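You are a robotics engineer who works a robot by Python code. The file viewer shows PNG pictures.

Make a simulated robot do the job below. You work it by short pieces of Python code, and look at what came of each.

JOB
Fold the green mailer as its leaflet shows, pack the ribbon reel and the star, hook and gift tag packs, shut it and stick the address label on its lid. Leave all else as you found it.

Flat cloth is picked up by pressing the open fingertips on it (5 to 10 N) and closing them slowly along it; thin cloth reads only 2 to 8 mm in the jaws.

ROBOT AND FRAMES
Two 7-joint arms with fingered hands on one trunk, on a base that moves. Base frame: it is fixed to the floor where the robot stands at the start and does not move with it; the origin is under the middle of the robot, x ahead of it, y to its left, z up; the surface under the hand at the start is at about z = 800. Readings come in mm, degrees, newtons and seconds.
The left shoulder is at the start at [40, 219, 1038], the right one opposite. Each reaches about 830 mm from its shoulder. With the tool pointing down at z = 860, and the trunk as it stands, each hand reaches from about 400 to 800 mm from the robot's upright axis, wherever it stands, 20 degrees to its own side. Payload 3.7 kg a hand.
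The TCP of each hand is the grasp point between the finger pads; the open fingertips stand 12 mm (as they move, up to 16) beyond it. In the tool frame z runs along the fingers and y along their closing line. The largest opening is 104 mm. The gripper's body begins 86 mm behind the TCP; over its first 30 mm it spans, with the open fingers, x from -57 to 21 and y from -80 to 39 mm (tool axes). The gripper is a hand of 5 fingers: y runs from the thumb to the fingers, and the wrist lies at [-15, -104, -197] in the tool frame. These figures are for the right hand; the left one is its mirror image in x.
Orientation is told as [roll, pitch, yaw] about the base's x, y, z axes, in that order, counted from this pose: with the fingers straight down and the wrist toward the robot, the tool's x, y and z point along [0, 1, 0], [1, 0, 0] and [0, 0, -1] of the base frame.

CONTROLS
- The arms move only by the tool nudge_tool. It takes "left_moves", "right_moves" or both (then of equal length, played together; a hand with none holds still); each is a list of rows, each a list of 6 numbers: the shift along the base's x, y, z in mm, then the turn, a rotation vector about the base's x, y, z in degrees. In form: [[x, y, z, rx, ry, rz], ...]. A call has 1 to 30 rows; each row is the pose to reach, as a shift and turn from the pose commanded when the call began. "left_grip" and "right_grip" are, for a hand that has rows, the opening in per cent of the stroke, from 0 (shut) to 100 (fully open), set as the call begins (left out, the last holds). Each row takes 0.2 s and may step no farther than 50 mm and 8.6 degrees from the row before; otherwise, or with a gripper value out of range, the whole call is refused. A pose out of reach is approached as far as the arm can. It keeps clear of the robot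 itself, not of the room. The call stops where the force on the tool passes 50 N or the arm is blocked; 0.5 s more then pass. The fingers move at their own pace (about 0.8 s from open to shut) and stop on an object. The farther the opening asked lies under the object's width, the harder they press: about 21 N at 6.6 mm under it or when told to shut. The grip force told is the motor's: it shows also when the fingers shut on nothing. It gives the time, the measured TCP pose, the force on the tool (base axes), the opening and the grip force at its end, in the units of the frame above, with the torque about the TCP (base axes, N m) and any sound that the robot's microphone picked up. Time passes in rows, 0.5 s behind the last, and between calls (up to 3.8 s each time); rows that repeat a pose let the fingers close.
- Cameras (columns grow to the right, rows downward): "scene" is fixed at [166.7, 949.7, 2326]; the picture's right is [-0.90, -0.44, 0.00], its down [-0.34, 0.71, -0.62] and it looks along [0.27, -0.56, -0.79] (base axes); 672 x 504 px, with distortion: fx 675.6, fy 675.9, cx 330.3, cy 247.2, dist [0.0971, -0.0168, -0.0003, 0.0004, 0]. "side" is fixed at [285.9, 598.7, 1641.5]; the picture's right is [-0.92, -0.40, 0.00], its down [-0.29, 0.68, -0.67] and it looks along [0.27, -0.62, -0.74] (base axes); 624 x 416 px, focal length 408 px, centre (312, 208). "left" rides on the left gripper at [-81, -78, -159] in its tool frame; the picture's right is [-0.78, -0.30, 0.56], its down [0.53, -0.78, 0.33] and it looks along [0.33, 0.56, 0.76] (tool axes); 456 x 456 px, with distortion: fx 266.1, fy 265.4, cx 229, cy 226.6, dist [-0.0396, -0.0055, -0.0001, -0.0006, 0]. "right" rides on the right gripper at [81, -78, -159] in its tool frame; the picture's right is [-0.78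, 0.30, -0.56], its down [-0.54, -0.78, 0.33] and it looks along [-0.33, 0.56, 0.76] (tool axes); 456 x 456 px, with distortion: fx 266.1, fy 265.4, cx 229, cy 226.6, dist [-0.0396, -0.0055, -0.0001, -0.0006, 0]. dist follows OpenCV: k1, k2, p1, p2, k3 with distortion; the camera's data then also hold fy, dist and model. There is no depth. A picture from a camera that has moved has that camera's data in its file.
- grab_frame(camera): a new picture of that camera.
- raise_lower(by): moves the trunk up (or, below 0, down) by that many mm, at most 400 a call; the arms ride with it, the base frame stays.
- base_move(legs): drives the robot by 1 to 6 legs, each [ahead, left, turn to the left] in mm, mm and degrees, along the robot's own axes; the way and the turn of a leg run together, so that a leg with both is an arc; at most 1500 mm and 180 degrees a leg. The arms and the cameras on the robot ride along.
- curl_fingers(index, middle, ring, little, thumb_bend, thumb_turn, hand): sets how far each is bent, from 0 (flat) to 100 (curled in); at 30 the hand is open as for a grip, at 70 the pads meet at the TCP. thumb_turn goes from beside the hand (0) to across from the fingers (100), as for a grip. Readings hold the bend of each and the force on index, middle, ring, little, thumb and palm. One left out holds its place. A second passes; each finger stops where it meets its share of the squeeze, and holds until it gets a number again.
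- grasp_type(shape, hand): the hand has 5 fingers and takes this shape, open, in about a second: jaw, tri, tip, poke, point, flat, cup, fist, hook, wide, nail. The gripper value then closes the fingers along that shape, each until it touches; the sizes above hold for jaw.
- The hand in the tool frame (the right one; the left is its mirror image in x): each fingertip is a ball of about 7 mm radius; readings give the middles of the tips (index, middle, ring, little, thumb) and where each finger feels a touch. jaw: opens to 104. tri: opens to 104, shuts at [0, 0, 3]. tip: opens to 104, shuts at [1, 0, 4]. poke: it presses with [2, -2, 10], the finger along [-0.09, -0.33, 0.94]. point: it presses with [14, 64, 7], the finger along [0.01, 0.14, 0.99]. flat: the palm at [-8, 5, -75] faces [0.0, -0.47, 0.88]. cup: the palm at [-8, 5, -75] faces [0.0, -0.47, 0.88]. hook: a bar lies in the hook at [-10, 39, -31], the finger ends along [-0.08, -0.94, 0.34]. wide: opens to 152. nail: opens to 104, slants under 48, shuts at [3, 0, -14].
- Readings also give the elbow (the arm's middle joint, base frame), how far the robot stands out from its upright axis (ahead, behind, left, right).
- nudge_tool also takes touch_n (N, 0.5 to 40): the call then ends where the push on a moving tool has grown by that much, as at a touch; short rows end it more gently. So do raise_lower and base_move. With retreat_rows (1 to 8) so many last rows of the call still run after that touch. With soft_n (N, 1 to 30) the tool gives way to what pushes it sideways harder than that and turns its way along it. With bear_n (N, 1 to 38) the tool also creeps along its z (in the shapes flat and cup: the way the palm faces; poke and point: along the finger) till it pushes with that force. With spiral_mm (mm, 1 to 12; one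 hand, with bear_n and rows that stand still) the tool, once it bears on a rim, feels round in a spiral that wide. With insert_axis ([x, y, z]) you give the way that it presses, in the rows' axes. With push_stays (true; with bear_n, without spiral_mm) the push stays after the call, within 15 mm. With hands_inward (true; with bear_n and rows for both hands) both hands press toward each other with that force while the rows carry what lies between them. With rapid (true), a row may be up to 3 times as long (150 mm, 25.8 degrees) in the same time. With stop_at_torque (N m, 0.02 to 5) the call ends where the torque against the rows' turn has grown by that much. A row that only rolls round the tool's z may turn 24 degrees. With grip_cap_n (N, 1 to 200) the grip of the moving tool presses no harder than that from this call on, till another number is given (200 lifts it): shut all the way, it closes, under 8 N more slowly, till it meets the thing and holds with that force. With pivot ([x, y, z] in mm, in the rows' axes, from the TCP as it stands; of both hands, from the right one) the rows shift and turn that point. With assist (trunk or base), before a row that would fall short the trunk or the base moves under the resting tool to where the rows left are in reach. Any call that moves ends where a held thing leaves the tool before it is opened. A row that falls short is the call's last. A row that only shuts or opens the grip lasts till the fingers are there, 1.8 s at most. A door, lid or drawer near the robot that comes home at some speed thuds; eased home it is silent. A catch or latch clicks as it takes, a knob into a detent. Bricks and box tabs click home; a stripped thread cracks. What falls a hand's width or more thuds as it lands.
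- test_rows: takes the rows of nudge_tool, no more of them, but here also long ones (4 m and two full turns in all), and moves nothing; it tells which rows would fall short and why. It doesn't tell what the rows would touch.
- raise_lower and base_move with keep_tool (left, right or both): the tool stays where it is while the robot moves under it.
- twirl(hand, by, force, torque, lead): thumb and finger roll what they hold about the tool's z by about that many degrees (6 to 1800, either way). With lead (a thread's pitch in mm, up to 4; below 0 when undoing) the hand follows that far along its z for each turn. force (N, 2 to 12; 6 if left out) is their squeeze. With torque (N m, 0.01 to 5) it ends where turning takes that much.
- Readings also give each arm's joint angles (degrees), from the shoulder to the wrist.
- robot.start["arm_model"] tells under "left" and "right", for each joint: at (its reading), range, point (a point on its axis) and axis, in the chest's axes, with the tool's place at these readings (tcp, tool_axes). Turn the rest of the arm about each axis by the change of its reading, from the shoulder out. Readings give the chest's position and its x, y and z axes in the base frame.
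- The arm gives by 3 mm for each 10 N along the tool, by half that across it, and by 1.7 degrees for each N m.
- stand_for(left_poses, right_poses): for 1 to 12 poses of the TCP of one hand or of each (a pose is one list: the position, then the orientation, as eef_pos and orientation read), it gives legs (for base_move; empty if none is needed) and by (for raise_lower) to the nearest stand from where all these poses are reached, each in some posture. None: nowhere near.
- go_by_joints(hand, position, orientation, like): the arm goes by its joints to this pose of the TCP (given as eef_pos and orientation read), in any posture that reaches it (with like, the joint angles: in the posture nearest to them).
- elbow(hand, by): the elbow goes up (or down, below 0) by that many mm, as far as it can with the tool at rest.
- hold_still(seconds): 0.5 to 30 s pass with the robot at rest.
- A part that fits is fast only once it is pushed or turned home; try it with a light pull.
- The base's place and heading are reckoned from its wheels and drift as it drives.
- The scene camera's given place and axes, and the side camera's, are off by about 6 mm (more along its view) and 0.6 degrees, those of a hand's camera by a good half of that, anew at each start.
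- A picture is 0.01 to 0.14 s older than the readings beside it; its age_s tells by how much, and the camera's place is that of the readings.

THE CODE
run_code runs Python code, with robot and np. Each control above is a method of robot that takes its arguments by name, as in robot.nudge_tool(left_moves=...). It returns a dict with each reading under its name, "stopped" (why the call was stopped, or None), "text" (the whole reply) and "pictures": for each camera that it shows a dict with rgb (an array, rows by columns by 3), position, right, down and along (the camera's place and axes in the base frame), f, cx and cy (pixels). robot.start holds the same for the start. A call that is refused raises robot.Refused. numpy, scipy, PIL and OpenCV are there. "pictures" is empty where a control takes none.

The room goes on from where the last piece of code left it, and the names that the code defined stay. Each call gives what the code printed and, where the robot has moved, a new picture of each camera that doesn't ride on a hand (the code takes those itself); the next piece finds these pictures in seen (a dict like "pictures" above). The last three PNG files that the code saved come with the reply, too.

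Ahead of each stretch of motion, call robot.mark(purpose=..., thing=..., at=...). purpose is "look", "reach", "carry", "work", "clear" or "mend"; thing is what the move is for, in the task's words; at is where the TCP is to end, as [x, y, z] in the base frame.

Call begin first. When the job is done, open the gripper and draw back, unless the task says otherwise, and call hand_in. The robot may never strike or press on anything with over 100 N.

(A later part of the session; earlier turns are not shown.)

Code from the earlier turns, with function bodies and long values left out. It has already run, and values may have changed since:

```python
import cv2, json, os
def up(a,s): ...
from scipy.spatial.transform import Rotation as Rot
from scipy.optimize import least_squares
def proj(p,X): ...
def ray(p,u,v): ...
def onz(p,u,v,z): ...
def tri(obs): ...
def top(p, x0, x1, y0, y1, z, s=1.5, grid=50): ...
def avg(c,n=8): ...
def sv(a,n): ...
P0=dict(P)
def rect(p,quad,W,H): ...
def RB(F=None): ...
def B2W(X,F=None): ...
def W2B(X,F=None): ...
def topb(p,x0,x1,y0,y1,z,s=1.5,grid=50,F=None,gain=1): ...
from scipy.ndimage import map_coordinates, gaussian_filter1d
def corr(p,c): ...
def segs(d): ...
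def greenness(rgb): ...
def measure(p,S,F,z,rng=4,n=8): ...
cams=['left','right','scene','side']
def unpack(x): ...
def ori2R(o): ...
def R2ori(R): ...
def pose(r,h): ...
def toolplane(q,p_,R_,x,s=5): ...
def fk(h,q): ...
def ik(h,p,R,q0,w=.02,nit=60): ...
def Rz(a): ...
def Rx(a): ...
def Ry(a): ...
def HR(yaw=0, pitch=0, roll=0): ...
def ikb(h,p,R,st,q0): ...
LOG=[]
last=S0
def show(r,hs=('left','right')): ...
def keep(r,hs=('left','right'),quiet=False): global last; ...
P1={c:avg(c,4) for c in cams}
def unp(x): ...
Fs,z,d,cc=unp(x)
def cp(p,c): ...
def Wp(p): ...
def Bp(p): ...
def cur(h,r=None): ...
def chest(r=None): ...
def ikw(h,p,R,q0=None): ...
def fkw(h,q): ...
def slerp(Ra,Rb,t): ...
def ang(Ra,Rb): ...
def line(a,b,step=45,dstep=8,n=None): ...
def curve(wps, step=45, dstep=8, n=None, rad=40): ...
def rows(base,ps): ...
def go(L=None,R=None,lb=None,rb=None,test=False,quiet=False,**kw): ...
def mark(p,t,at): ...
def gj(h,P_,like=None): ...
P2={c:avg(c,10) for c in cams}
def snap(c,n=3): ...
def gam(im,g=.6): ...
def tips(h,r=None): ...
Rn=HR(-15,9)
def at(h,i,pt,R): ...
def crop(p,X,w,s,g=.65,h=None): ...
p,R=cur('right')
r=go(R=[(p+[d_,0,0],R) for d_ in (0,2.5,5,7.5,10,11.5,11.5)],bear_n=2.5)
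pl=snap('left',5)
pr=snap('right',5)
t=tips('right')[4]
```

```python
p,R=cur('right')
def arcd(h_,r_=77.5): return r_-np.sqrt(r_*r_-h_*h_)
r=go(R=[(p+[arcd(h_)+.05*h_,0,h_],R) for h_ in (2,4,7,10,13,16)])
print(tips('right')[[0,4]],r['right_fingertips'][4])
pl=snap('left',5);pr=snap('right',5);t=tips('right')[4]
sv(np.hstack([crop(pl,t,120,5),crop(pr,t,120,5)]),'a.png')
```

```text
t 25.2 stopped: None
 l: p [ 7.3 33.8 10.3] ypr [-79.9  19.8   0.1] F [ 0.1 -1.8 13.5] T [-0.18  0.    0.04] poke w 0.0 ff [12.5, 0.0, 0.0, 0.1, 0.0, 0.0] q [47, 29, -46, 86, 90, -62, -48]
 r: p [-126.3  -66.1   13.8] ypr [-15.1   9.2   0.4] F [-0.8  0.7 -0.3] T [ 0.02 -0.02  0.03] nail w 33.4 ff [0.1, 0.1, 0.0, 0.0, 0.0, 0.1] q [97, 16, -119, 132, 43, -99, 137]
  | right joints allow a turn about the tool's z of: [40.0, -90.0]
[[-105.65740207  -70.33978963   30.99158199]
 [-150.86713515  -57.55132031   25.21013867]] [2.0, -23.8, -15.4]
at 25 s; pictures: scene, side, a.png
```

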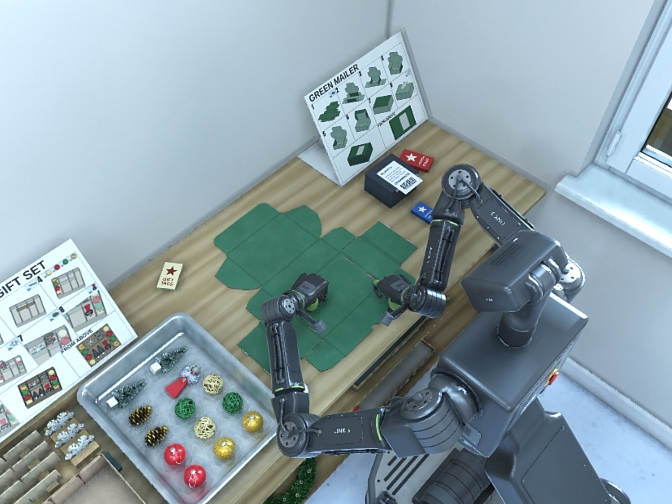

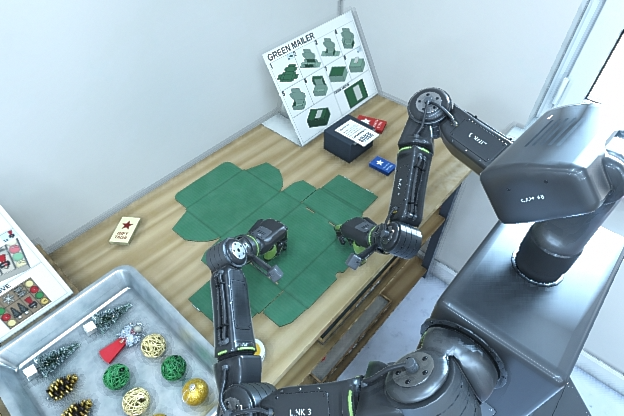

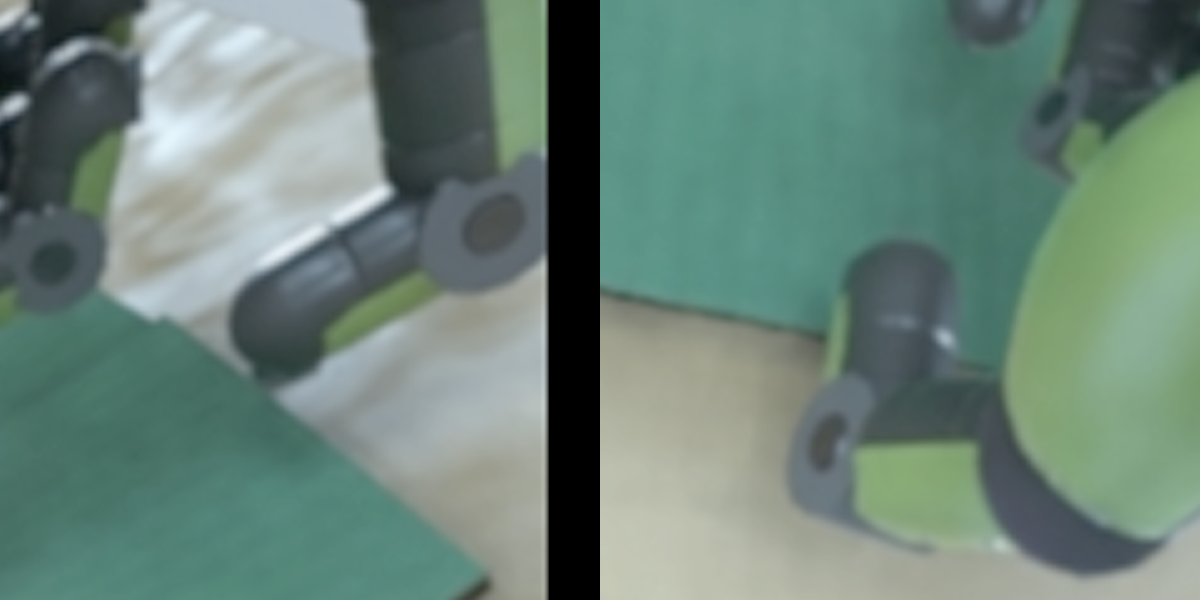

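```python
D2,W2,Uf,Ew,Ee,Ul,Uk,Wl,Ut,Et,Ed,Ei=77.8,120.8,155.3,117.8,191.9,155.,307.1,110.,378.2,105.4,178.,281.1
S1,S2=197.3,205.3
def hinge(pt,ax,a):
    T=np.eye(4);R=Rot.from_rotvec(np.radians(a)*np.array(ax,float)).as_matrix();T[:3,:3]=R;T[:3,3]=np.array(pt)-R@np.array(pt);return T
ZH=1.5
def panels(A):
    g=lambda k:A.get(k,0.)
    T0=np.eye(4);T0[:3,:3]=Rz(g('yaw'))@Ry(g('tv'))@Rx(g('tu'));T0[:3,3]=[g('du'),g('dv'),g('dz')]
    out={}
    def add(n,T,poly): out[n]=(np.c_[np.array(poly,float),np.full(len(poly),ZH),np.ones(len(poly))]@T.T)[:,:3]
    add('base',T0,[(-D2,-W2),(D2,-W2),(D2,W2),(-D2,W2)])
    Tf=T0@hinge((-D2,0,ZH),(0,1,0),g('f'));Tb=T0@hinge((D2,0,ZH),(0,-1,0),g('b'))
    add('f',Tf,[(-D2,-Ew),(-D2,Ew),(-Uf,Ew),(-Uf,15),(-147,9),(-144,0),(-147,-9),(-Uf,-15),(-Uf,-Ew)])
    add('b',Tb,[(D2,-Ew),(Ul,-Ew),(Ul,Ew),(D2,Ew)])
    Tl=Tb@hinge((Ul,0,ZH),(0,-1,0),g('l')); add('l',Tl,[(Ul,-Wl),(Uk,-Wl),(Uk,Wl),(Ul,Wl)])
    Tt=Tl@hinge((Uk,0,ZH),(0,-1,0),g('t')); add('t',Tt,[(Uk,-Et),(360,-Et),(372,-100),(Ut,-87),(Ut,87),(372,100),(360,Et),(Uk,Et)])
    for s,n in((1,'L'),(-1,'R')):
        ear=[(81,Ew),(81,186),(86,Ee),(137,Ee),(149.5,165),(153,Ew)]
        add('ef'+n,Tf@hinge((0,s*Ew,ZH),(s,0,0),g('ef'+n)),[(-a,s*b) for a,b in ear])
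        add('eb'+n,Tb@hinge((0,s*Ew,ZH),(s,0,0),g('eb'+n)),[(a,s*b) for a,b in ear])
        add('d'+n,Tl@hinge((0,s*Wl,ZH),(s,0,0),g('d'+n)),[(a,s*b) for a,b in[(157,Wl),(160,122),(171,143),(191,162),(221,Ed),(277,Ed),(300,Wl)]])
        Ts=T0@hinge((0,s*W2,ZH),(s,0,0),g('s'+n)); add('s'+n,Ts,[(-79,s*W2),(-79,s*S1),(79,s*S1),(79,s*W2)])
        Tp=Ts@hinge((0,s*S1,ZH),(s,0,0),g('p'+n)); add('p'+n,Tp,[(-76,s*S1),(-76,s*S2),(76,s*S2),(76,s*S1)])
        Ti=Tp@hinge((0,s*S2,ZH),(s,0,0),g('i'+n)); add('i'+n,Ti,[(-75.5,s*S2),(-72.7,s*Ei),(72.7,s*Ei),(75.5,s*S2)])
    return out
def overlay(p,A,s=2,box=None,only=None,g=.75,extra=None,col=(255,40,40)):
    x0,y0,x1,y1=box or (0,0,p['rgb'].shape[1],p['rgb'].shape[0])
    im=gam(up(p['rgb'][y0:y1,x0:x1],s),g).copy(); ov=im.copy()
    for n,poly in panels(A).items():
        if only and n not in only: continue
        Q=np.vstack([np.linspace(poly[i],poly[(i+1)%len(poly)],8) for i in range(len(poly))])
        X=Wp(Q); ok=((X-p['position'])@p['along'])>.45*np.linalg.norm(X-p['position'],axis=1)
        uv=(proj(p,X)-[x0,y0]+.5)*s-.5
        for i in range(len(uv)-1):
            if ok[i] and ok[i+1]: cv2.line(ov,tuple((uv[i]*16).astype(int)),tuple((uv[i+1]*16).astype(int)),col,1,cv2.LINE_AA,4)
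    if extra is not None:
        for e in (proj(p,Wp(np.array(extra)))-[x0,y0]+.5)*s-.5: cv2.circle(ov,(int(e[0]),int(e[1])),3,(255,255,0),-1)
    return cv2.addWeighted(im,.35,ov,.65,0)
A=dict(f=12)
sv(np.hstack([overlay(pl,A,1.6),overlay(pr,A,1.6)]),'a.png')
```

```text
at 25 s; pictures: a.png
```

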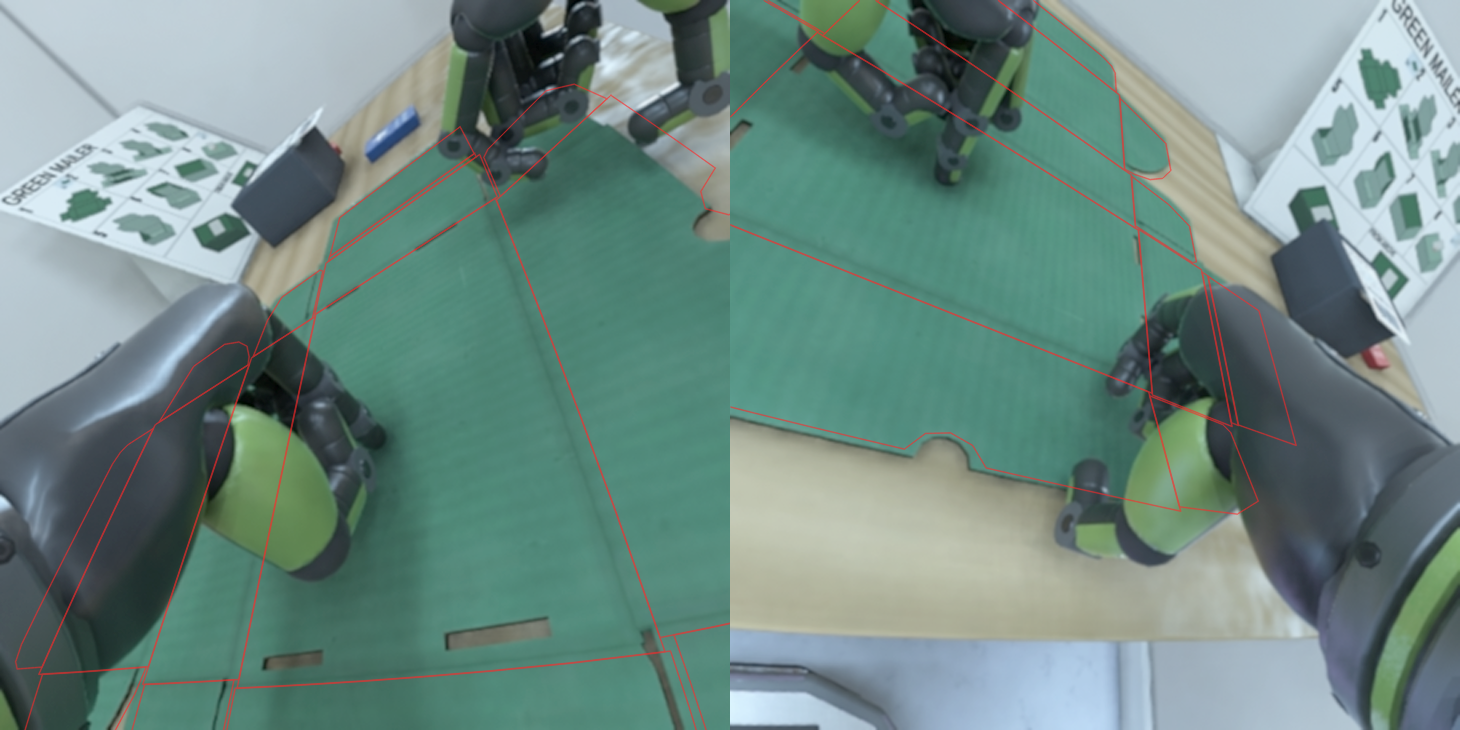

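```python
from matplotlib.path import Path as MPath
```

```text
Traceback (most recent call last):
  File "code23", line 2, in <module>
    from matplotlib.path import Path as MPath
ModuleNotFoundError: No module named 'matplotlib'
at 25 s; pictures: none, as the robot has not moved
```

```python
def samples(A,only=None,sp=12):
    out=[];pn=panels(A);p0=panels({})
    for n,poly in pn.items():
        if only and n not in only: continue
        for i in range(len(poly)):
            a,b=poly[i],poly[(i+1)%len(poly)];L=np.linalg.norm(p0[n][i]-p0[n][(i+1)%len(poly)])
            if L<20: continue
            k=int(L/sp)
            for t in (np.arange(k)+.5)/k: out.append((n,i,t))
    return out
def spts(A,S):
    pn=panels(A)
    return np.array([pn[n][i]*(1-t)+pn[n][(i+1)%len(pn[n])]*t for n,i,t in S]),np.array([pn[n][(i+1)%len(pn[n])]-pn[n][i] for n,i,t in S])
def visible(A,X,c):
    vis=np.ones(len(X),bool)
    for n,poly in panels(A).items():
        nn=np.cross(poly[1]-poly[0],poly[2]-poly[1])
        if np.linalg.norm(nn)<1e-6: continue
        nn/=np.linalg.norm(nn); e1=(poly[1]-poly[0])/np.linalg.norm(poly[1]-poly[0]);e2=np.cross(nn,e1)
        d=c-X;d/=np.linalg.norm(d,axis=1)[:,None];t=((poly[0]-X)@nn)/(d@nn+1e-12);Y=X+d*t[:,None]
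        cont=np.stack([(poly-poly[0])@e1,(poly-poly[0])@e2],1).astype(np.float32)
        for j in np.where(t>4)[0]:
            if cv2.pointPolygonTest(cont,(float((Y[j]-poly[0])@e1),float((Y[j]-poly[0])@e2)),True)>-1: vis[j]=False
    return vis
def isgreen(c): return (c[1]-c[0]>.22*c[1]+3)&(c[2]>c[0]*1.08)&(c[1]>c[2])
def meas2(p,A,S,rng,inner=False):
    X,T=spts(A,S);vis=visible(A,X,Bp(p['position']));I=p['rgb'].astype(float);H,Wd=I.shape[:2];out=[]
    uv=proj(p,Wp(X));tg=proj(p,Wp(X+T*.01))-uv;tg/=np.linalg.norm(tg,axis=1)[:,None]+1e-9
    vis&=((Wp(X)-p['position'])@p['along'])>.55*np.linalg.norm(Wp(X)-p['position'],axis=1)
    ss=np.arange(-rng-2.5,rng+2.51,.25)
    for j in np.where(vis)[0]:
        if not(rng+3<uv[j,0]<Wd-rng-3 and rng+3<uv[j,1]<H-rng-3): continue
        nr=np.array([-tg[j,1],tg[j,0]]);G=uv[j]+ss[:,None,None]*nr+np.array([-1.5,-.5,.5,1.5])[None,:,None]*tg[j]
        pf=np.stack([map_coordinates(I[...,k],[G[...,1],G[...,0]],order=1).mean(1) for k in range(3)],1)
        dd=np.abs(gaussian_filter1d(pf[:,0] if not inner else pf.mean(1),2.5,order=1))*4;k=10+np.argmax(dd[10:-10])
        a,b=pf[k-10],pf[k+10];ga,gb=isgreen(a),isgreen(b)
        if ga!=gb:
            o=b if ga else a
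            if o[0]<85 or (o[1]>o[0]*1.2 and o[1]>o[2]*1.2) or dd[k]<6: continue
            if o[2]>o[0]*1.08 and o[0]<130: continue
        elif ga and gb and inner:
            if dd[k]<2.2 or abs(a.mean()-b.mean())<5: continue
        else: continue
        out.append((S[j],uv[j]+ss[k]*nr,nr))
    return out
def fit(pics,A,keys,only=None,rngs=(8,4,2.5),inner=False,wts=None,verbose=True):
    A=dict(A);S=samples(A,only)
    for rng in rngs:
        M=[meas2(p,A,S,rng if p['f']<300 else max(2,rng/2),inner) for p in pics]; x0=np.array([A.get(k,0.) for k in keys],float)
        def res(x):
            B={**A,**dict(zip(keys,x))};r=[]
            for p,m in zip(pics,M):
                if m: r+=list(((proj(p,Wp(spts(B,[a[0] for a in m])[0]))-np.array([a[1] for a in m]))*np.array([a[2] for a in m])).sum(1)*(1 if p['f']>300 else .5))
            return np.r_[r,(x-x0)/15]
        so=least_squares(res,x0,loss='cauchy',f_scale=.6,diff_step=None,x_scale=1.);A.update(zip(keys,map(float,so.x)))
    if verbose:
        sd=np.sqrt(np.diag(np.linalg.inv(so.jac.T@so.jac+1e-9*np.eye(len(keys)))))*.6
        print('fit',{k:(round(A[k],1),round(float(s),1)) for k,s in zip(keys,sd)},'n',[len(m) for m in M],'med',np.median(np.abs(so.fun)).round(2))
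    return A
def snaps(n=3): return {c:snap(c,n) for c in cams}
Z=snaps()
A=dict(f=2,du=3)
for cs in(['scene'],['side'],['left'],['right'],cams):
    A1=fit([Z[c] for c in cs],A,['du','dv','yaw','f'])
A=A1
```

```text
fit {'du': (3.4, 0.3), 'dv': (-2.1, 0.3), 'yaw': (0.6, 0.1), 'f': (-1.8, 1.1)} n [135] med 0.02
fit {'du': (3.5, 0.3), 'dv': (-2.0, 0.3), 'yaw': (0.7, 0.1), 'f': (-1.3, 1.0)} n [129] med 0.04
fit {'du': (6.3, 1.5), 'dv': (-5.5, 0.4), 'yaw': (0.8, 0.4), 'f': (2.3, 2.5)} n [37] med 0.07
fit {'du': (9.4, 0.8), 'dv': (-5.4, 1.5), 'yaw': (1.0, 0.3), 'f': (-15.1, 7.8)} n [55] med 0.12
fit {'du': (3.8, 0.2), 'dv': (-2.2, 0.2), 'yaw': (0.7, 0.1), 'f': (-1.7, 0.5)} n [35, 53, 135, 129] med 0.25
at 25 s; pictures: none, as the robot has not moved
```

```python
for l in LOG[-5:]: print(l['t'],l['left_fingertips'][0],l['left_ft_force'])
A['f']=0
for cs in(['left'],['right'],['scene','side']):
    A1=fit([Z[c] for c in cs],A,['du','dv','yaw'])
A=A1
sc=cp(P2['scene'],'scene');sd=cp(P2['side'],'side')
im1=topb(cp(P0['left'],'left'),-240,-60,150,360,800,4,grid=10,F=Fs[0])
im2=topb(cp(P0['scene'],'scene'),-240,-60,150,360,800,4,grid=10)
sv(np.hstack([im1,im2]),'a.png')
sv(np.vstack([topb(Z['right'],-240,-140,-100,100,800,4,grid=10),topb(cp(P1['right'],'right'),-240,-140,-320,-120,800,4,grid=10),topb(cp(P1['side'],'side'),-240,-140,-200,0,800,4,grid=10)]),'b.png')
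sv(np.hstack([up(sc['rgb'][135:235,350:450],7),up(sd['rgb'][100:187,312:412],7)[:609].repeat(1,0)[np.minimum(np.arange(700),608)]]),'c.png')
```

```text
18.0 [-2.1, -0.7, 3.2] [0.6, 0.4, -0.7]
19.3 [-2.8, -0.9, 1.7] [-0.1, 0.8, 11.8]
21.6 [-1.4, -0.3, 3.2] [-1.4, 3.4, 11.4]
23.5 [-0.5, 6.5, 6.1] [0.1, 2.0, 11.5]
25.2 [-1.7, 3.3, 4.7] [-0.5, -1.7, 13.5]
fit {'du': (5.0, 0.5), 'dv': (-5.5, 0.4), 'yaw': (1.0, 0.3)} n [35] med 0.1
fit {'du': (5.9, 0.5), 'dv': (-9.4, 1.8), 'yaw': (1.9, 0.3)} n [55] med 0.27
fit {'du': (3.2, 0.2), 'dv': (-2.0, 0.2), 'yaw': (0.7, 0.1)} n [136, 127] med 0.24
at 25 s; pictures: a.png, b.png, c.png
```

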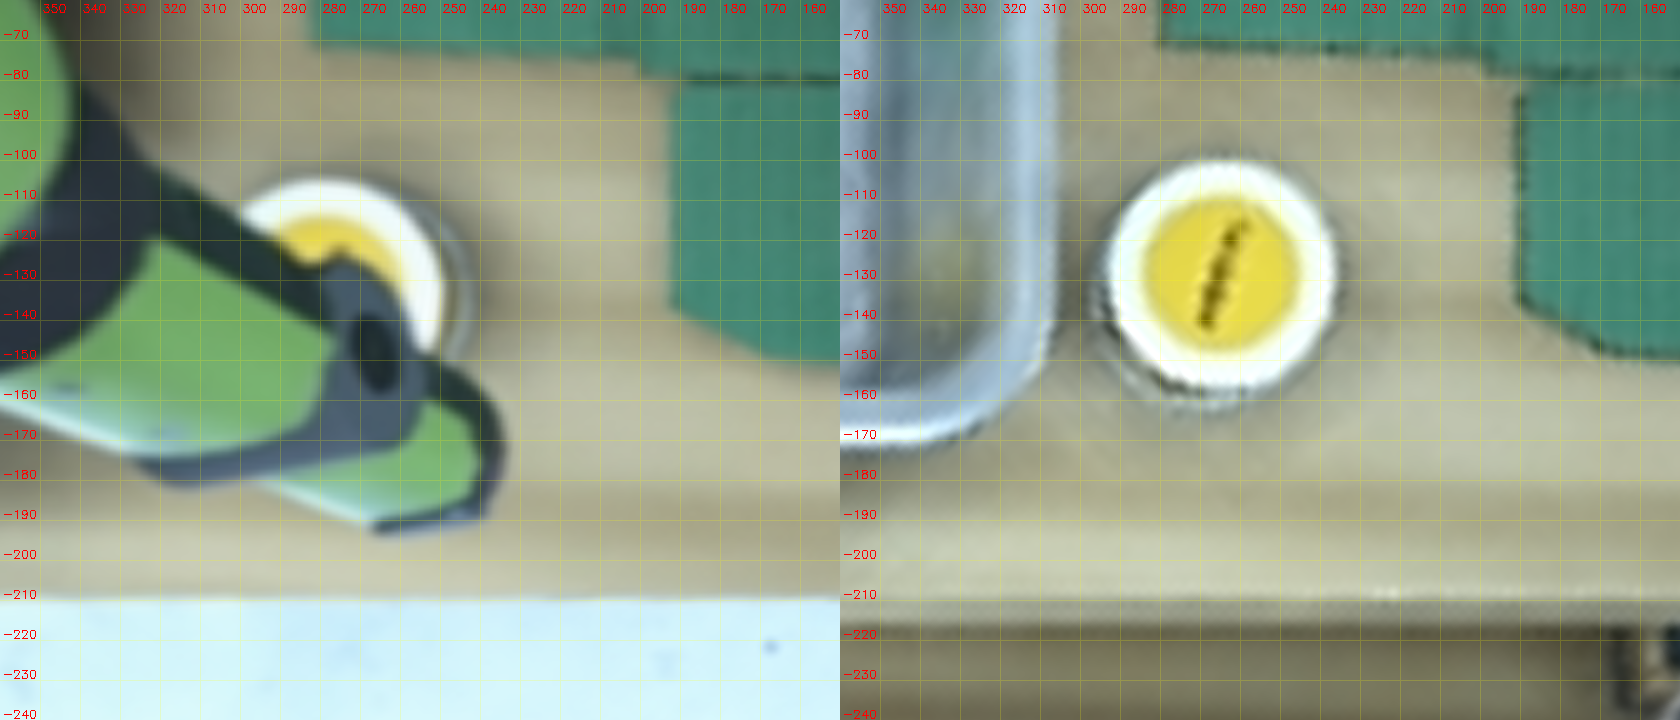

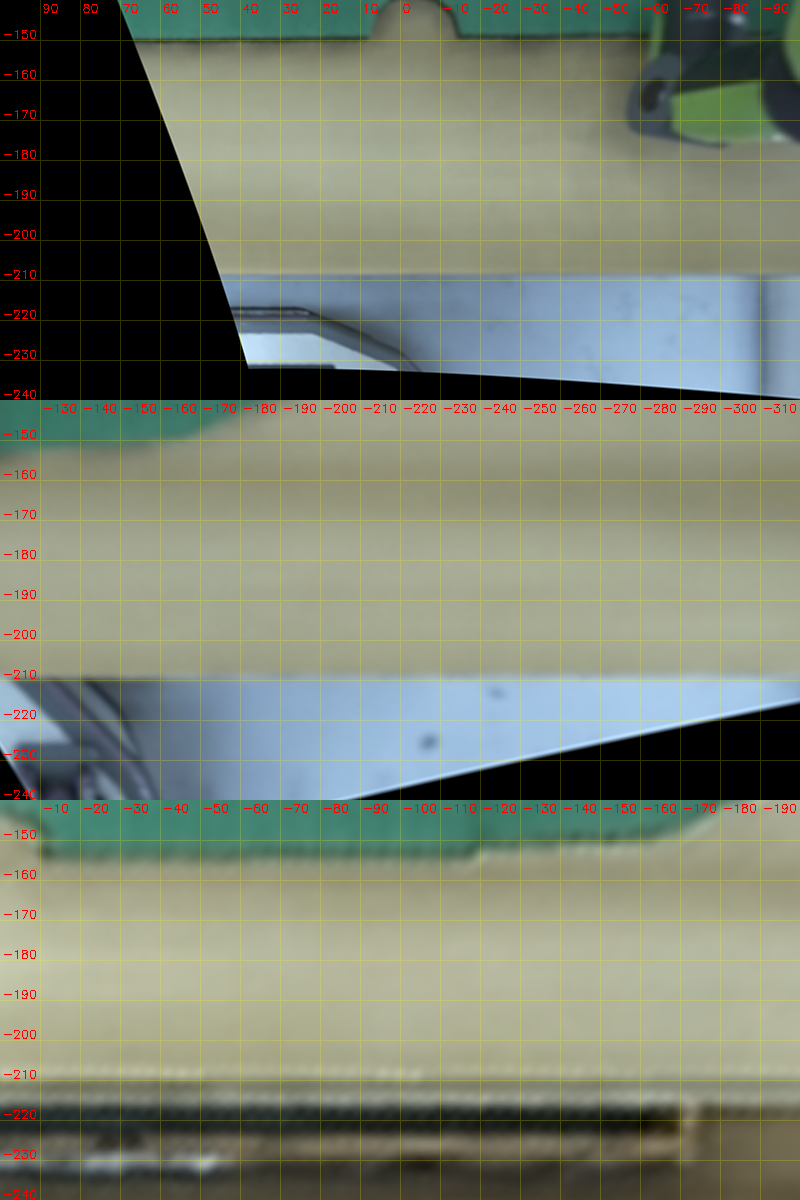

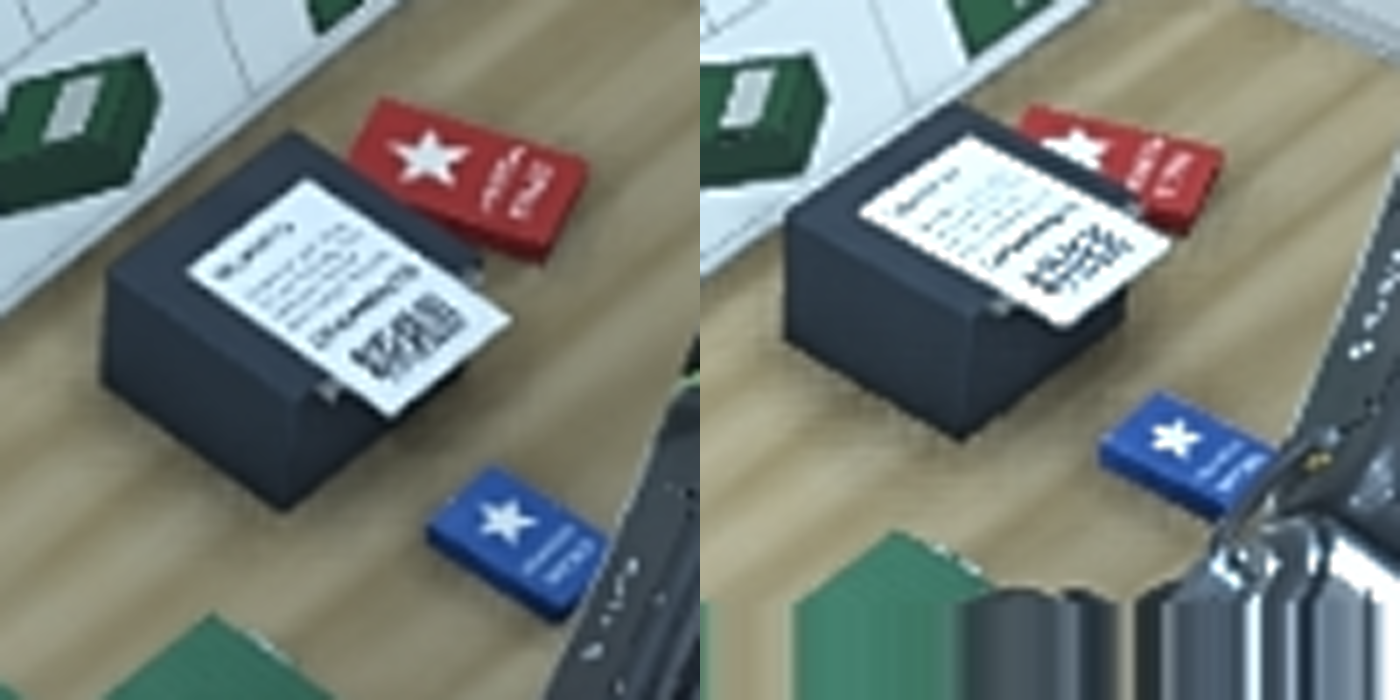

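```python
MCP=np.array([[12,28,-78],[-9,29,-77],[-28,26,-79],[-46,20,-82.]]);FL=np.array([[47,26,18],[49,28,19],[47,26,18],[38,21,17.]])
def hand_caps(h,tp):
    m=np.array([1 if h=='right' else -1,1,1.]); tp=np.array(tp,float)*m; Cs=[]
    for i in range(4):
        d=tp[i]-MCP[i];D=np.hypot(d[1],d[2]);L=FL[i];ps=np.radians(np.arange(0,120,1.))
        X=L[0]+L[1]*np.cos(ps)+L[2]*np.cos(1.78*ps);Y=L[1]*np.sin(ps)+L[2]*np.sin(1.78*ps);j=np.argmin(abs(np.hypot(X,Y)-D))
        a0=np.arctan2(d[2],d[1])-np.arctan2(Y[j],X[j])
        p1=MCP[i]+[d[0]*.5,L[0]*np.cos(a0),L[0]*np.sin(a0)];p2=p1+[d[0]*.3,L[1]*np.cos(a0+ps[j]),L[1]*np.sin(a0+ps[j])]
        n='imrl'[i];Cs+=[(n+'1',MCP[i],p1,8.5),(n+'2',p1,p2,8),(n+'3',p2,tp[i],7),('palm',MCP[i],np.array([MCP[i][0]*.6-6,-35,-112]),13)]
    b=np.array([3,-38,-58.]);d=tp[4]-b;D=min(np.hypot(d[1],d[2]),62.9);al=np.arccos(np.clip((39**2+D*D-24**2)/(2*39*D),-1,1));a0=np.arctan2(d[2],d[1])+al
    ip=b+[d[0]*.6,39*np.cos(a0),39*np.sin(a0)]
    Cs+=[('t1',np.array([6,-25,-92.]),np.array([4,-33,-66.]),18),('t2',b,ip,9),('t3',ip,tp[4],7.2),('cuff',np.array([-15,-52,-126.]),np.array([-15,-104,-197.]),38),('wrist',np.array([-15,-104,-197.]),np.array([-15,-104,-197.]),56),('cam',np.array([85,-85,-168.]),np.array([85,-85,-168.]),24),('cam',np.array([85,-85,-168.]),np.array([10,-85,-168.]),9)]
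    return [(n,a*m,b*m,r) for n,a,b,r in Cs]
def wcaps(h,P_,tp=None,q=None):
    p,R=P_; Cs=[(n,R@a+p,R@b+p,r) for n,a,b,r in hand_caps(h,last[h+'_fingertips'] if tp is None else tp)]
    if q is not None:
        pts=fkw(h,q)[2]; Cs+=[('fore',pts[5],pts[4],42),('fore',pts[4],pts[3],45),('elbow',pts[3],pts[3],62),('upper',pts[3],pts[1],48)]
    return Cs
def draw_caps(im,p,Cs,s,off=(0,0),col=(255,255,0)):
    for n,a,b,r in Cs:
        X=Wp(np.array([a,b]));z=(X-p['position'])@p['along']
        if z.min()<40: continue
        uv=(proj(p,X)-off+.5)*s
        if np.abs(uv).max()>4000: continue
        for k in(0,1): cv2.circle(im,tuple(uv[k].astype(int)),int(r*p['f']/z[k]*s),col,1,cv2.LINE_AA)
        cv2.line(im,tuple(uv[0].astype(int)),tuple(uv[1].astype(int)),col,1,cv2.LINE_AA)
    return im
CL=wcaps('left',cur('left'),q=last['left_joint angles']);CR=wcaps('right',cur('right'),q=last['right_joint angles'])
i1=draw_caps(gam(up(Z['left']['rgb'][:150,256:],3.5)).copy(),Z['left'],CR,3.5,(256,0))
i2=draw_caps(gam(up(Z['right']['rgb'][:150,20:220],3.5)).copy(),Z['right'],CL,3.5,(20,0))
sv(np.hstack([i1,i2]),'a.png')
sv(draw_caps(gam(up(Z['side']['rgb'][80:416,180:500],3)).copy(),Z['side'],CL+CR,3,(180,80)),'b.png')
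```

```text
at 25 s; pictures: a.png, b.png
```

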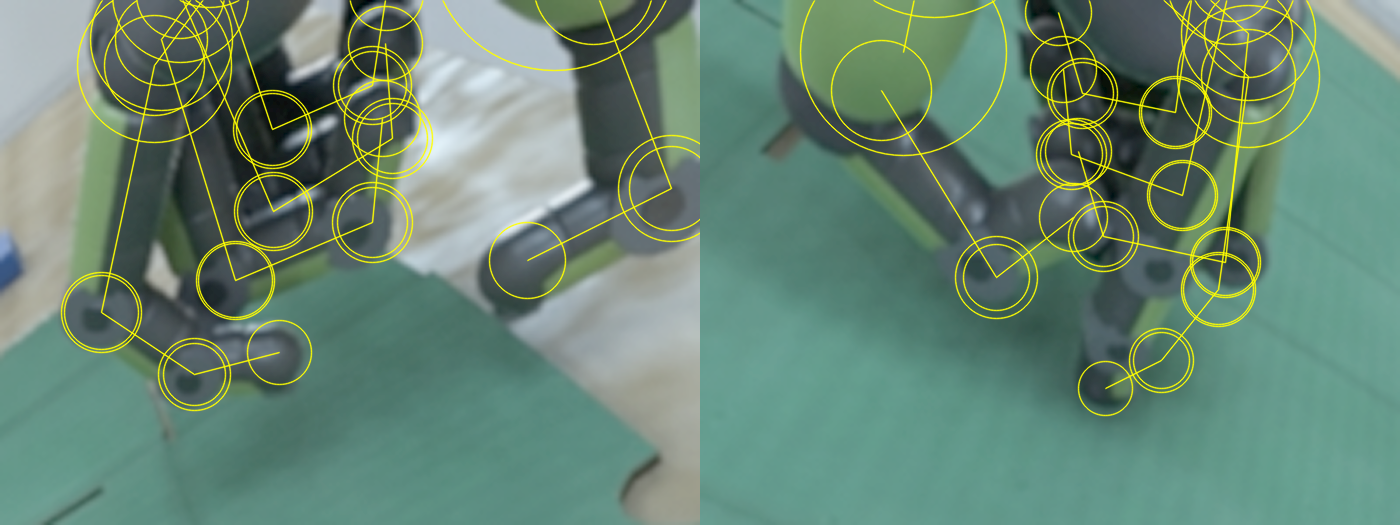

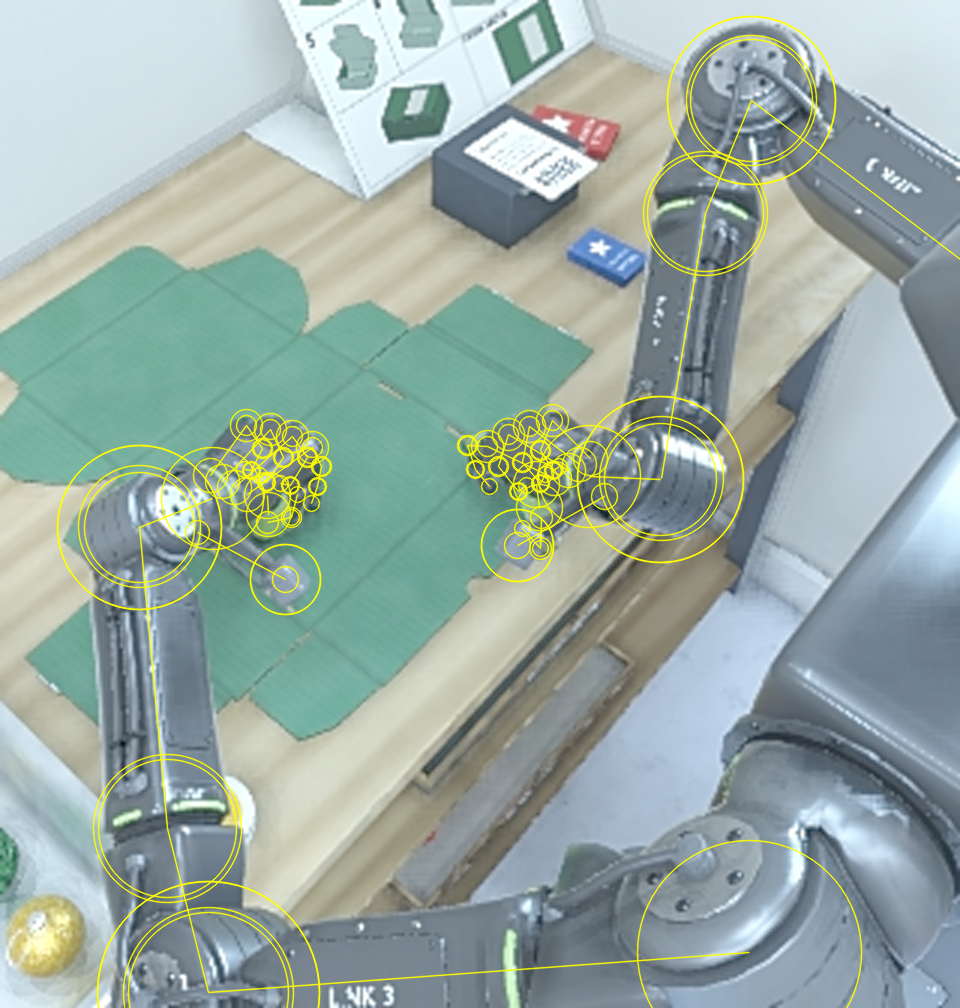

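```python
FL[0]=[45,25,17.6]
def px(x,y,off,s): return ((x+.5)/s-.5+off[0],(y+.5)/s-.5+off[1])
def tb(*obs):
    X,e=tri(obs); return Bp(X).round(1),e
for n,a,b in[('A',(108,270),(88,215)),('B',(292,130),(258,100)),('D',(292,400),(275,312)),("A'",(100,382),(85,338)),("D'",(285,512),(262,440)),('l1',(186,272),(158,213)),('l2',(305,178),(268,135)),('l3',(513,318),(473,243)),('l4',(390,418),(360,325))]:
    print(n,tb((sc,*px(*a,(350,135),7)),(sd,*px(*b,(312,100),7)))[0],Bp(onz(sd,*px(*b,(312,100),7),800 if "'" in n else 875)).round(1))
pl0=cp(P0['left'],'left');pl1=cp(P1['left'],'left')
print('tray corner',tb((pl0,200,166),(pl1,218,256),(sc,183,315)))
OBJ={'disp':([100,-470,0],[225,-345,85]),'tray':([-175,312,0],[270,680,70]),'reel':([-161,243,0],[-105,299,16]),'hook':([-25,-432,0],[50,-378,15]),'table':([-209.5,-750,-150],[460,1200,0]),'leaflet':([270,-740,0],[460,-305,300])}
def pdist(X,poly):
    nn=np.cross(poly[1]-poly[0],poly[2]-poly[1]);nn/=np.linalg.norm(nn); e1=(poly[1]-poly[0])/np.linalg.norm(poly[1]-poly[0]);e2=np.cross(nn,e1)
    cont=np.stack([(poly-poly[0])@e1,(poly-poly[0])@e2],1).astype(np.float32);Y=X-poly[0]
    dd=np.array([max(0,-cv2.pointPolygonTest(cont,(float(y@e1),float(y@e2)),True)) for y in Y])
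    return np.hypot(dd,Y@nn)
def cpts(Cs):
    X=[];r=[];nm=[]
    for n,a,b,rr in Cs:
        k=max(1,int(np.linalg.norm(b-a)/(rr*.6))+1)
        for t in np.linspace(0,1,k+1 if k>1 or np.any(a!=b) else 1): X.append(a*(1-t)+b*t);r.append(rr);nm.append(n)
    return np.array(X),np.array(r),nm
def clear(Cs,A,other=None,lim=12,objs=True):
    X,r,nm=cpts(Cs);out={}
    def rec(k,d):
        for j in np.where(d<lim)[0]:
            key=nm[j]+'-'+k; out[key]=min(out.get(key,1e9),round(float(d[j]),1))
    if A is not None:
        for n,poly in panels(A).items(): rec(n,pdist(X,poly)-r-1.2)
    if objs:
        for n,(a,b) in OBJ.items(): rec(n,np.linalg.norm(np.maximum(0,np.maximum(np.array(a)-X,X-np.array(b))),axis=1)-r)
    if other is not None:
        X2,r2,_=cpts(other); rec('OTHER',(np.linalg.norm(X[:,None]-X2,axis=2)-r2).min(1)-r-10)
    return dict(sorted(out.items(),key=lambda kv:kv[1])[:7])
TPOKE={'left':np.array([[-2.1,-0.7,3.2],[9.4,-3.2,-46.8],[24.8,-7.0,-55.6],[36.6,-8.6,-61.6],[-5.7,-3.4,-40.9]])}
TPOKE['right']=TPOKE['left']*[-1,1,1]
def FR(h,az,dip,spin):
    # poke finger pointing to azimuth az (0=+u, 90=+v), dipping by dip; spin 0 = back of the hand up/forward as in HR
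    s=1 if h=='right' else -1
    f=np.array([-.09*s,-.33,.94]);f/=np.linalg.norm(f); y=np.array([0,1.,0]);y-=f*(y@f);y/=np.linalg.norm(y);T=np.stack([np.cross(y,f),y,f],1)
    F_=Rz(az)@Ry(dip)@np.array([1.,0,0]);Y=Rz(az)@Ry(dip)@np.array([0,0,1.]);Y=Rot.from_rotvec(F_*np.radians(spin)).as_matrix()@Y
    return np.stack([np.cross(Y,F_),Y,F_],1)@T.T
def fp(h,pt,R,tp=None): return (np.array(pt,float)-R@(TPOKE[h][0] if tp is None else tp),R)
print(FR('right',0,90,0)@[0,1,0],FR('right',90,0,90)@[0,1,0])
O=np.array([-176.7,-58,0])
def sweep(h,name,pt,azs,dips,spins,A,sts=(-505,-540),q0=None,top=6):
    for su in sts:
        res=[]
        for az in azs:
            for dip in dips:
                for sp in spins:
                    P_=fp(h,O+pt,FR(h,az,dip,sp))
                    q,e,m,pts=ikb(h,*P_,(O[0]+su,O[1],0,1093),q0 if q0 is not None else [60,40,-60,95,70,-60,0])
                    if e<1: res.append((round(m),az,dip,sp,q.round().astype(int).tolist(),int(pts[3][2]),int(pts[5][2])))
        print(name,su,len(res));[print('   ',x) for x in sorted(res,reverse=True)[:top]]
sweep('right','front',np.array([-138,-70,-9]),(30,50,70),(15,25),(0,45,90),None)
sweep('right','back',np.array([195,-148,50]),(60,75,90),(20,35),(45,90,120),None)
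```

```text
A [ 192.4 -347.    70.7] [ 188.2 -343.1   75. ]
B [ 187.2 -461.1   74.5] [ 185.9 -461.2   75. ]
D [  81.4 -336.3   81.4] [  84.7 -343.7   75. ]
A' [ 191.7 -345.6    2.6] [ 193.1 -348.7   -0. ]
D' [  84.3 -341.5    5.1] [  87.8 -346.3    0. ]
l1 [ 166.3 -365.3   74.4] [ 166.  -364.5   75. ]
l2 [ 163.9 -440.2   77. ] [ 165.5 -442.5   75. ]
l3 [  50.  -439.9   73.6] [  49.2 -438.2   75. ]
l4 [  49.8 -357.9   77.8] [  52.4 -360.4   75. ]
tray corner (array([210.1, 331.9,  58.6]), [array([0.2, 0.3]), array([0.8, 1.5]), array([-0.9, -1.3])])
[9.44015519e-01 6.93889390e-18 3.29901045e-01] [ 9.44015519e-01 -3.29901045e-01  2.16552447e-16]
front -505 18
    (50, 50, 25, 0, [12, 46, -65, 94, 31, 61, 5], 68, -92)
    (48, 70, 15, 45, [2, 40, -59, 96, 46, 59, 29], 41, -105)
    (46, 30, 15, 0, [-12, 23, -33, 90, 11, 63, 3], 1, -127)
    (43, 30, 25, 0, [-18, 25, -28, 101, 8, 48, 6], 10, -92)
    (42, 50, 15, 45, [-20, 19, -32, 99, 30, 51, 23], 1, -105)
    (41, 50, 15, 0, [10, 39, -61, 84, 25, 74, 8], 41, -127)
front -540 17
    (53, 50, 25, 0, [18, 44, -67, 89, 32, 62, 8], 67, -92)
    (52, 70, 15, 45, [8, 39, -60, 92, 48, 58, 31], 39, -105)
    (47, 30, 25, 0, [-12, 25, -29, 97, 10, 47, 6], 3, -92)
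    (46, 30, 15, 0, [-6, 23, -34, 86, 13, 63, 4], -3, -127)
    (44, 70, 25, 45, [5, 43, -56, 100, 50, 45, 24], 52, -72)
    (41, 50, 15, 0, [16, 36, -62, 78, 26, 74, 11], 40, -127)
back -505 15
    (53, 90, 20, 120, [49, 30, -40, 70, 57, -40, 81], 119, 149)
    (51, 90, 35, 120, [51, 28, -40, 73, 41, -51, 84], 125, 178)
    (51, 90, 35, 90, [44, 28, -34, 66, 81, -25, 24], 98, 107)
    (45, 75, 35, 90, [35, 22, -25, 78, 27, -27, 70], 60, 107)
    (43, 75, 20, 90, [32, 20, -22, 73, 44, -15, 60], 47, 68)
    (41, 75, 35, 120, [44, 18, -28, 80, 15, -62, 98], 85, 178)
back -540 13
    (48, 90, 20, 120, [55, 25, -43, 57, 64, -37, 72], 139, 149)
    (47, 90, 35, 120, [57, 24, -44, 60, 46, -46, 78], 146, 178)
    (43, 90, 35, 90, [49, 20, -26, 51, 85, -30, 9], 107, 107)
    (43, 75, 35, 90, [42, 20, -30, 66, 32, -23, 66], 82, 107)
    (43, 75, 20, 90, [41, 20, -30, 61, 58, -9, 52], 76, 68)
    (39, 75, 35, 120, [50, 16, -31, 68, 17, -57, 96], 109, 178)
at 25 s; pictures: none, as the robot has not moved
```

```python
RH=HR(-70,19)
Lp=curve([cur('left'),fp('left',[0,30,30],RH),fp('left',[-63,-44,30],RH)],step=25,rad=20)
Rpre=fp('right',[150,-290,190],FR('right',70,45,90))
Rp=curve([cur('right'),(cur('right')[0]+[-5,-20,90],HR(-10,10)),Rpre],step=45,dstep=8)
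print(len(Lp),len(Rp),go(Lp,Rp,test=True))
for P_ in Rp[::3]:
    q,e,m,pts=ikw('right',*P_); print(P_[0].round(),q.round(),round(e),clear(wcaps('right',P_,q=q),A,wcaps('left',Lp[-1]),lim=30))
```

```text
5 10 every row is in reach
left fingertips at the last pose, as now bent (base frame): [[520.0, 5.0, 823.0], [530.0, 28.0, 869.0], [546.0, 35.0, 875.0], [558.0, 38.0, 881.0], [515.0, 26.0, 863.0]]
right fingertips at the last pose, as now bent (base frame): [[651.0, -317.0, 1005.0], [607.0, -313.0, 1010.0], [593.0, -322.0, 1002.0], [584.0, -329.0, 996.0], [621.0, -280.0, 994.0]]
[-129.  -76.   57.] [  98.   22. -111.  137.   45. -102.  129.] 0 {'cam-OTHER': 1.6, 'i1-OTHER': 2.2, 'i2-OTHER': 3.9, 'i3-OTHER': 12.1, 'palm-OTHER': 13.6, 'm1-OTHER': 25.2, 'm2-OTHER': 28.4}
[ -58. -140.  127.] [ 88.  50. -88. 138.  37. -90. 106.] 0 {}
[  45. -217.  158.] [ 74.  64. -72. 121.  35. -61.  99.] 0 {}
[ 148. -294.  190.] [ 71.  63. -67.  96.  41. -34.  98.] 0 {}
at 25 s; pictures: scene, side
```

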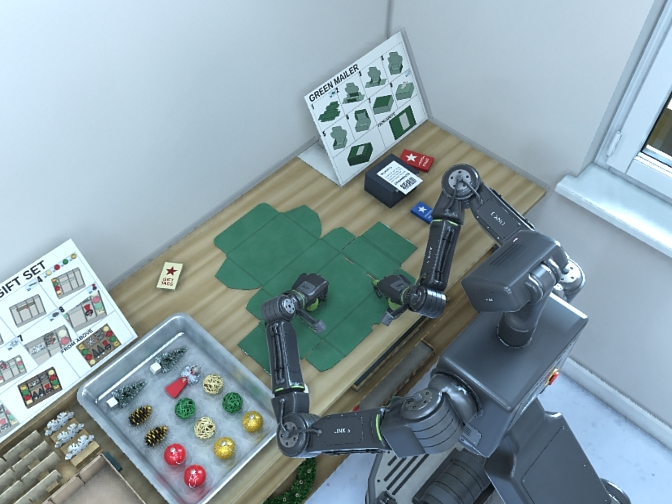

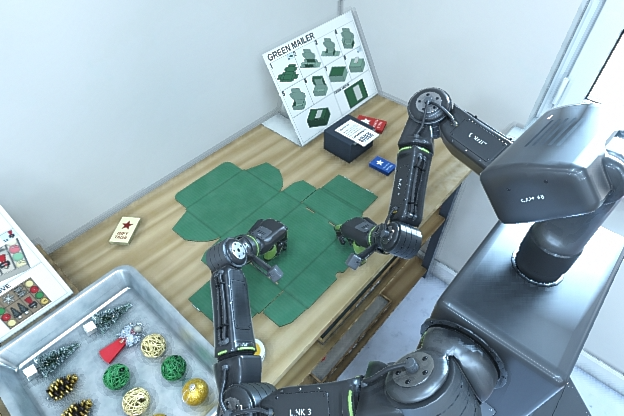

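```python
Lp=curve([cur('left'),fp('left',[0,30,30],RH),fp('left',[-63,-44,30],RH)],n=10,rad=20)
mark('mend','green mailer: draw it to the table edge',Lp[-1][0])
go(Lp,Rp,quiet=True)
keep(robot.grasp_type(shape='poke',hand='right'),quiet=True)
r=keep(robot.base_move(legs=[[-187,-58,0]],keep_tool='left'))
print(Bp(r['chest position']),r['robot x, y, heading'],r['left_fingertips'][0],r['right_fingertips'],tips('left')[0])
HIST=[]
def snaps(n=3):
    Z={c:snap(c,n) for c in cams}; HIST.append((last['t'],Z,LOG[-1])); return Z
Z=snaps()
for cs in(['left'],['right'],['scene','side']):
    A1=fit([Z[c] for c in cs],A,['du','dv','yaw'])
A=A1
sv(np.hstack([overlay(Z['left'],A,1.5),overlay(Z['right'],A,1.5)]),'a.png')
```

```text
t 34.9 stopped: None
 l: p [-64.2 -43.8  25.5] ypr [-70.2  18.1  -0.3] F [ 0.8 -0.1 -0.3] T [ 0.06 -0.01  0.  ] poke w 0.0 ff [0.0, 0.1, 0.0, 0.0, 0.1, 0.0] q [60, 15, -46, 56, 87, -61, -52]
 r: p [ -38.3 -349.7  188.2] ypr [-33.5  13.5  51.8] F [-0.4 -0.4  0.6] T [0.   0.   0.01] poke w 0.0 ff [0.0, 0.0, 0.0, 0.0, 0.1, 0.1] q [101, 63, -108, 96, 33, -26, 121]
[-688.21836622  -57.87297816  289.5       ] [-83.5, 190.6, -18.4] [-2.3, 0.2, 3.6] [[2.1, 1.6, 2.8], [-9.0, -5.0, -47.0], [-25.2, -7.2, -54.8], [-37.4, -8.3, -61.8], [6.5, -3.3, -41.3]] [-65.89070988 -45.82425269  22.15177235]
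fit {'du': (1.0, 0.2), 'dv': (-7.2, 1.0), 'yaw': (0.7, 0.1)} n [47] med 0.12
fit {'du': (0.7, 0.9), 'dv': (-3.5, 0.9), 'yaw': (0.2, 0.2)} n [74] med 0.19
fit {'du': (3.1, 0.2), 'dv': (-1.9, 0.2), 'yaw': (0.6, 0.0)} n [149, 157] med 0.25
at 35 s; pictures: scene, side, a.png
```

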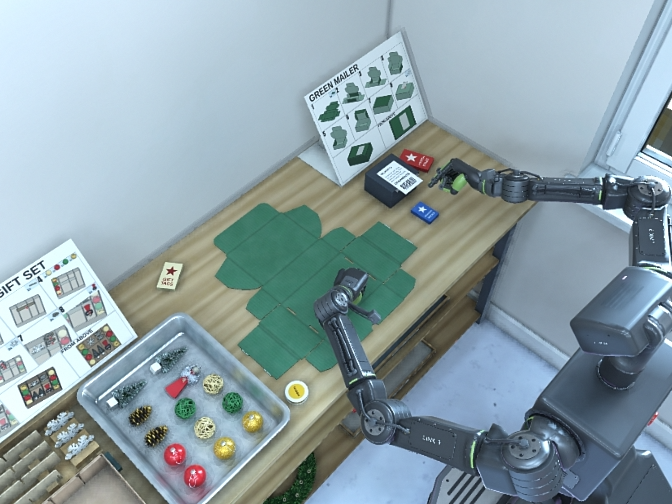

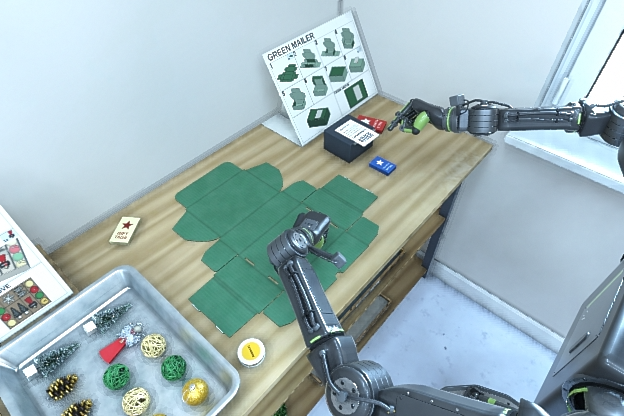

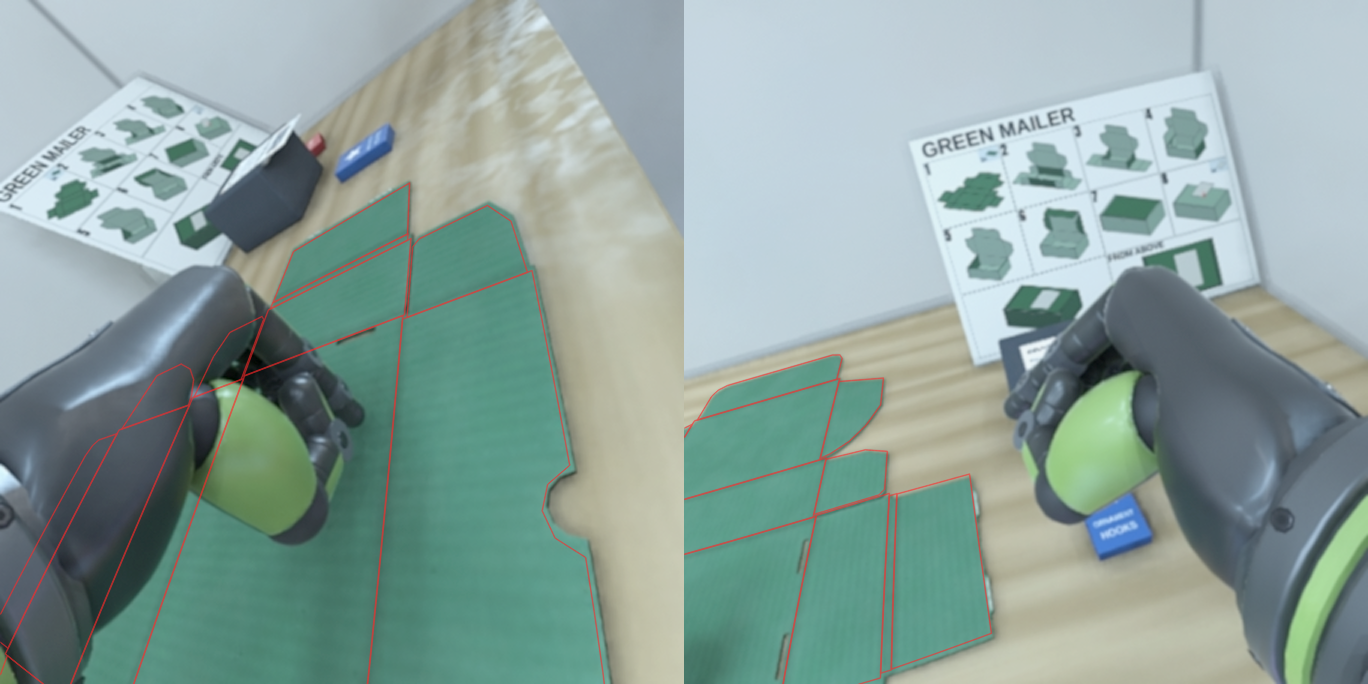

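```python
pr=snap('right',16)
K=np.array([[pr['f'],0,pr['cx']],[0,pr['fy'],pr['cy']],[0,0,1]])
und=cv2.undistort(pr['rgb'],K,pr['dist'])
qd=np.array([[910-684,142],[1213-684,70],[1262-684,285],[975-684,363]])/1.5
qd=cv2.undistortPoints(qd.reshape(-1,1,2),K,pr['dist'],P=K).reshape(-1,2)
sv(rect(dict(rgb=und),qd,1200,900),'a.png')
print(Bp(last['right_elbow']))
print('sill',tb((Z['scene'],555,185),(Z['side'],505,143)), tb((Z['scene'],562,178),(Z['side'],512,134)))
sv(np.hstack([up(Z['scene']['rgb'][120:260,530:672],4),up(Z['side']['rgb'][70:210,480:622],4)]),'b.png')
```

```text
[-497.09928261 -550.93497819  315.8       ]
sill (array([-232.3, -731.1,   21.8]), [array([2. , 2.2]), array([-2.1, -1.9])]) (array([-242. , -732.1,   60.1]), [array([1.7, 1.8]), array([-1.7, -1.6])])
at 35 s; pictures: a.png, b.png
```

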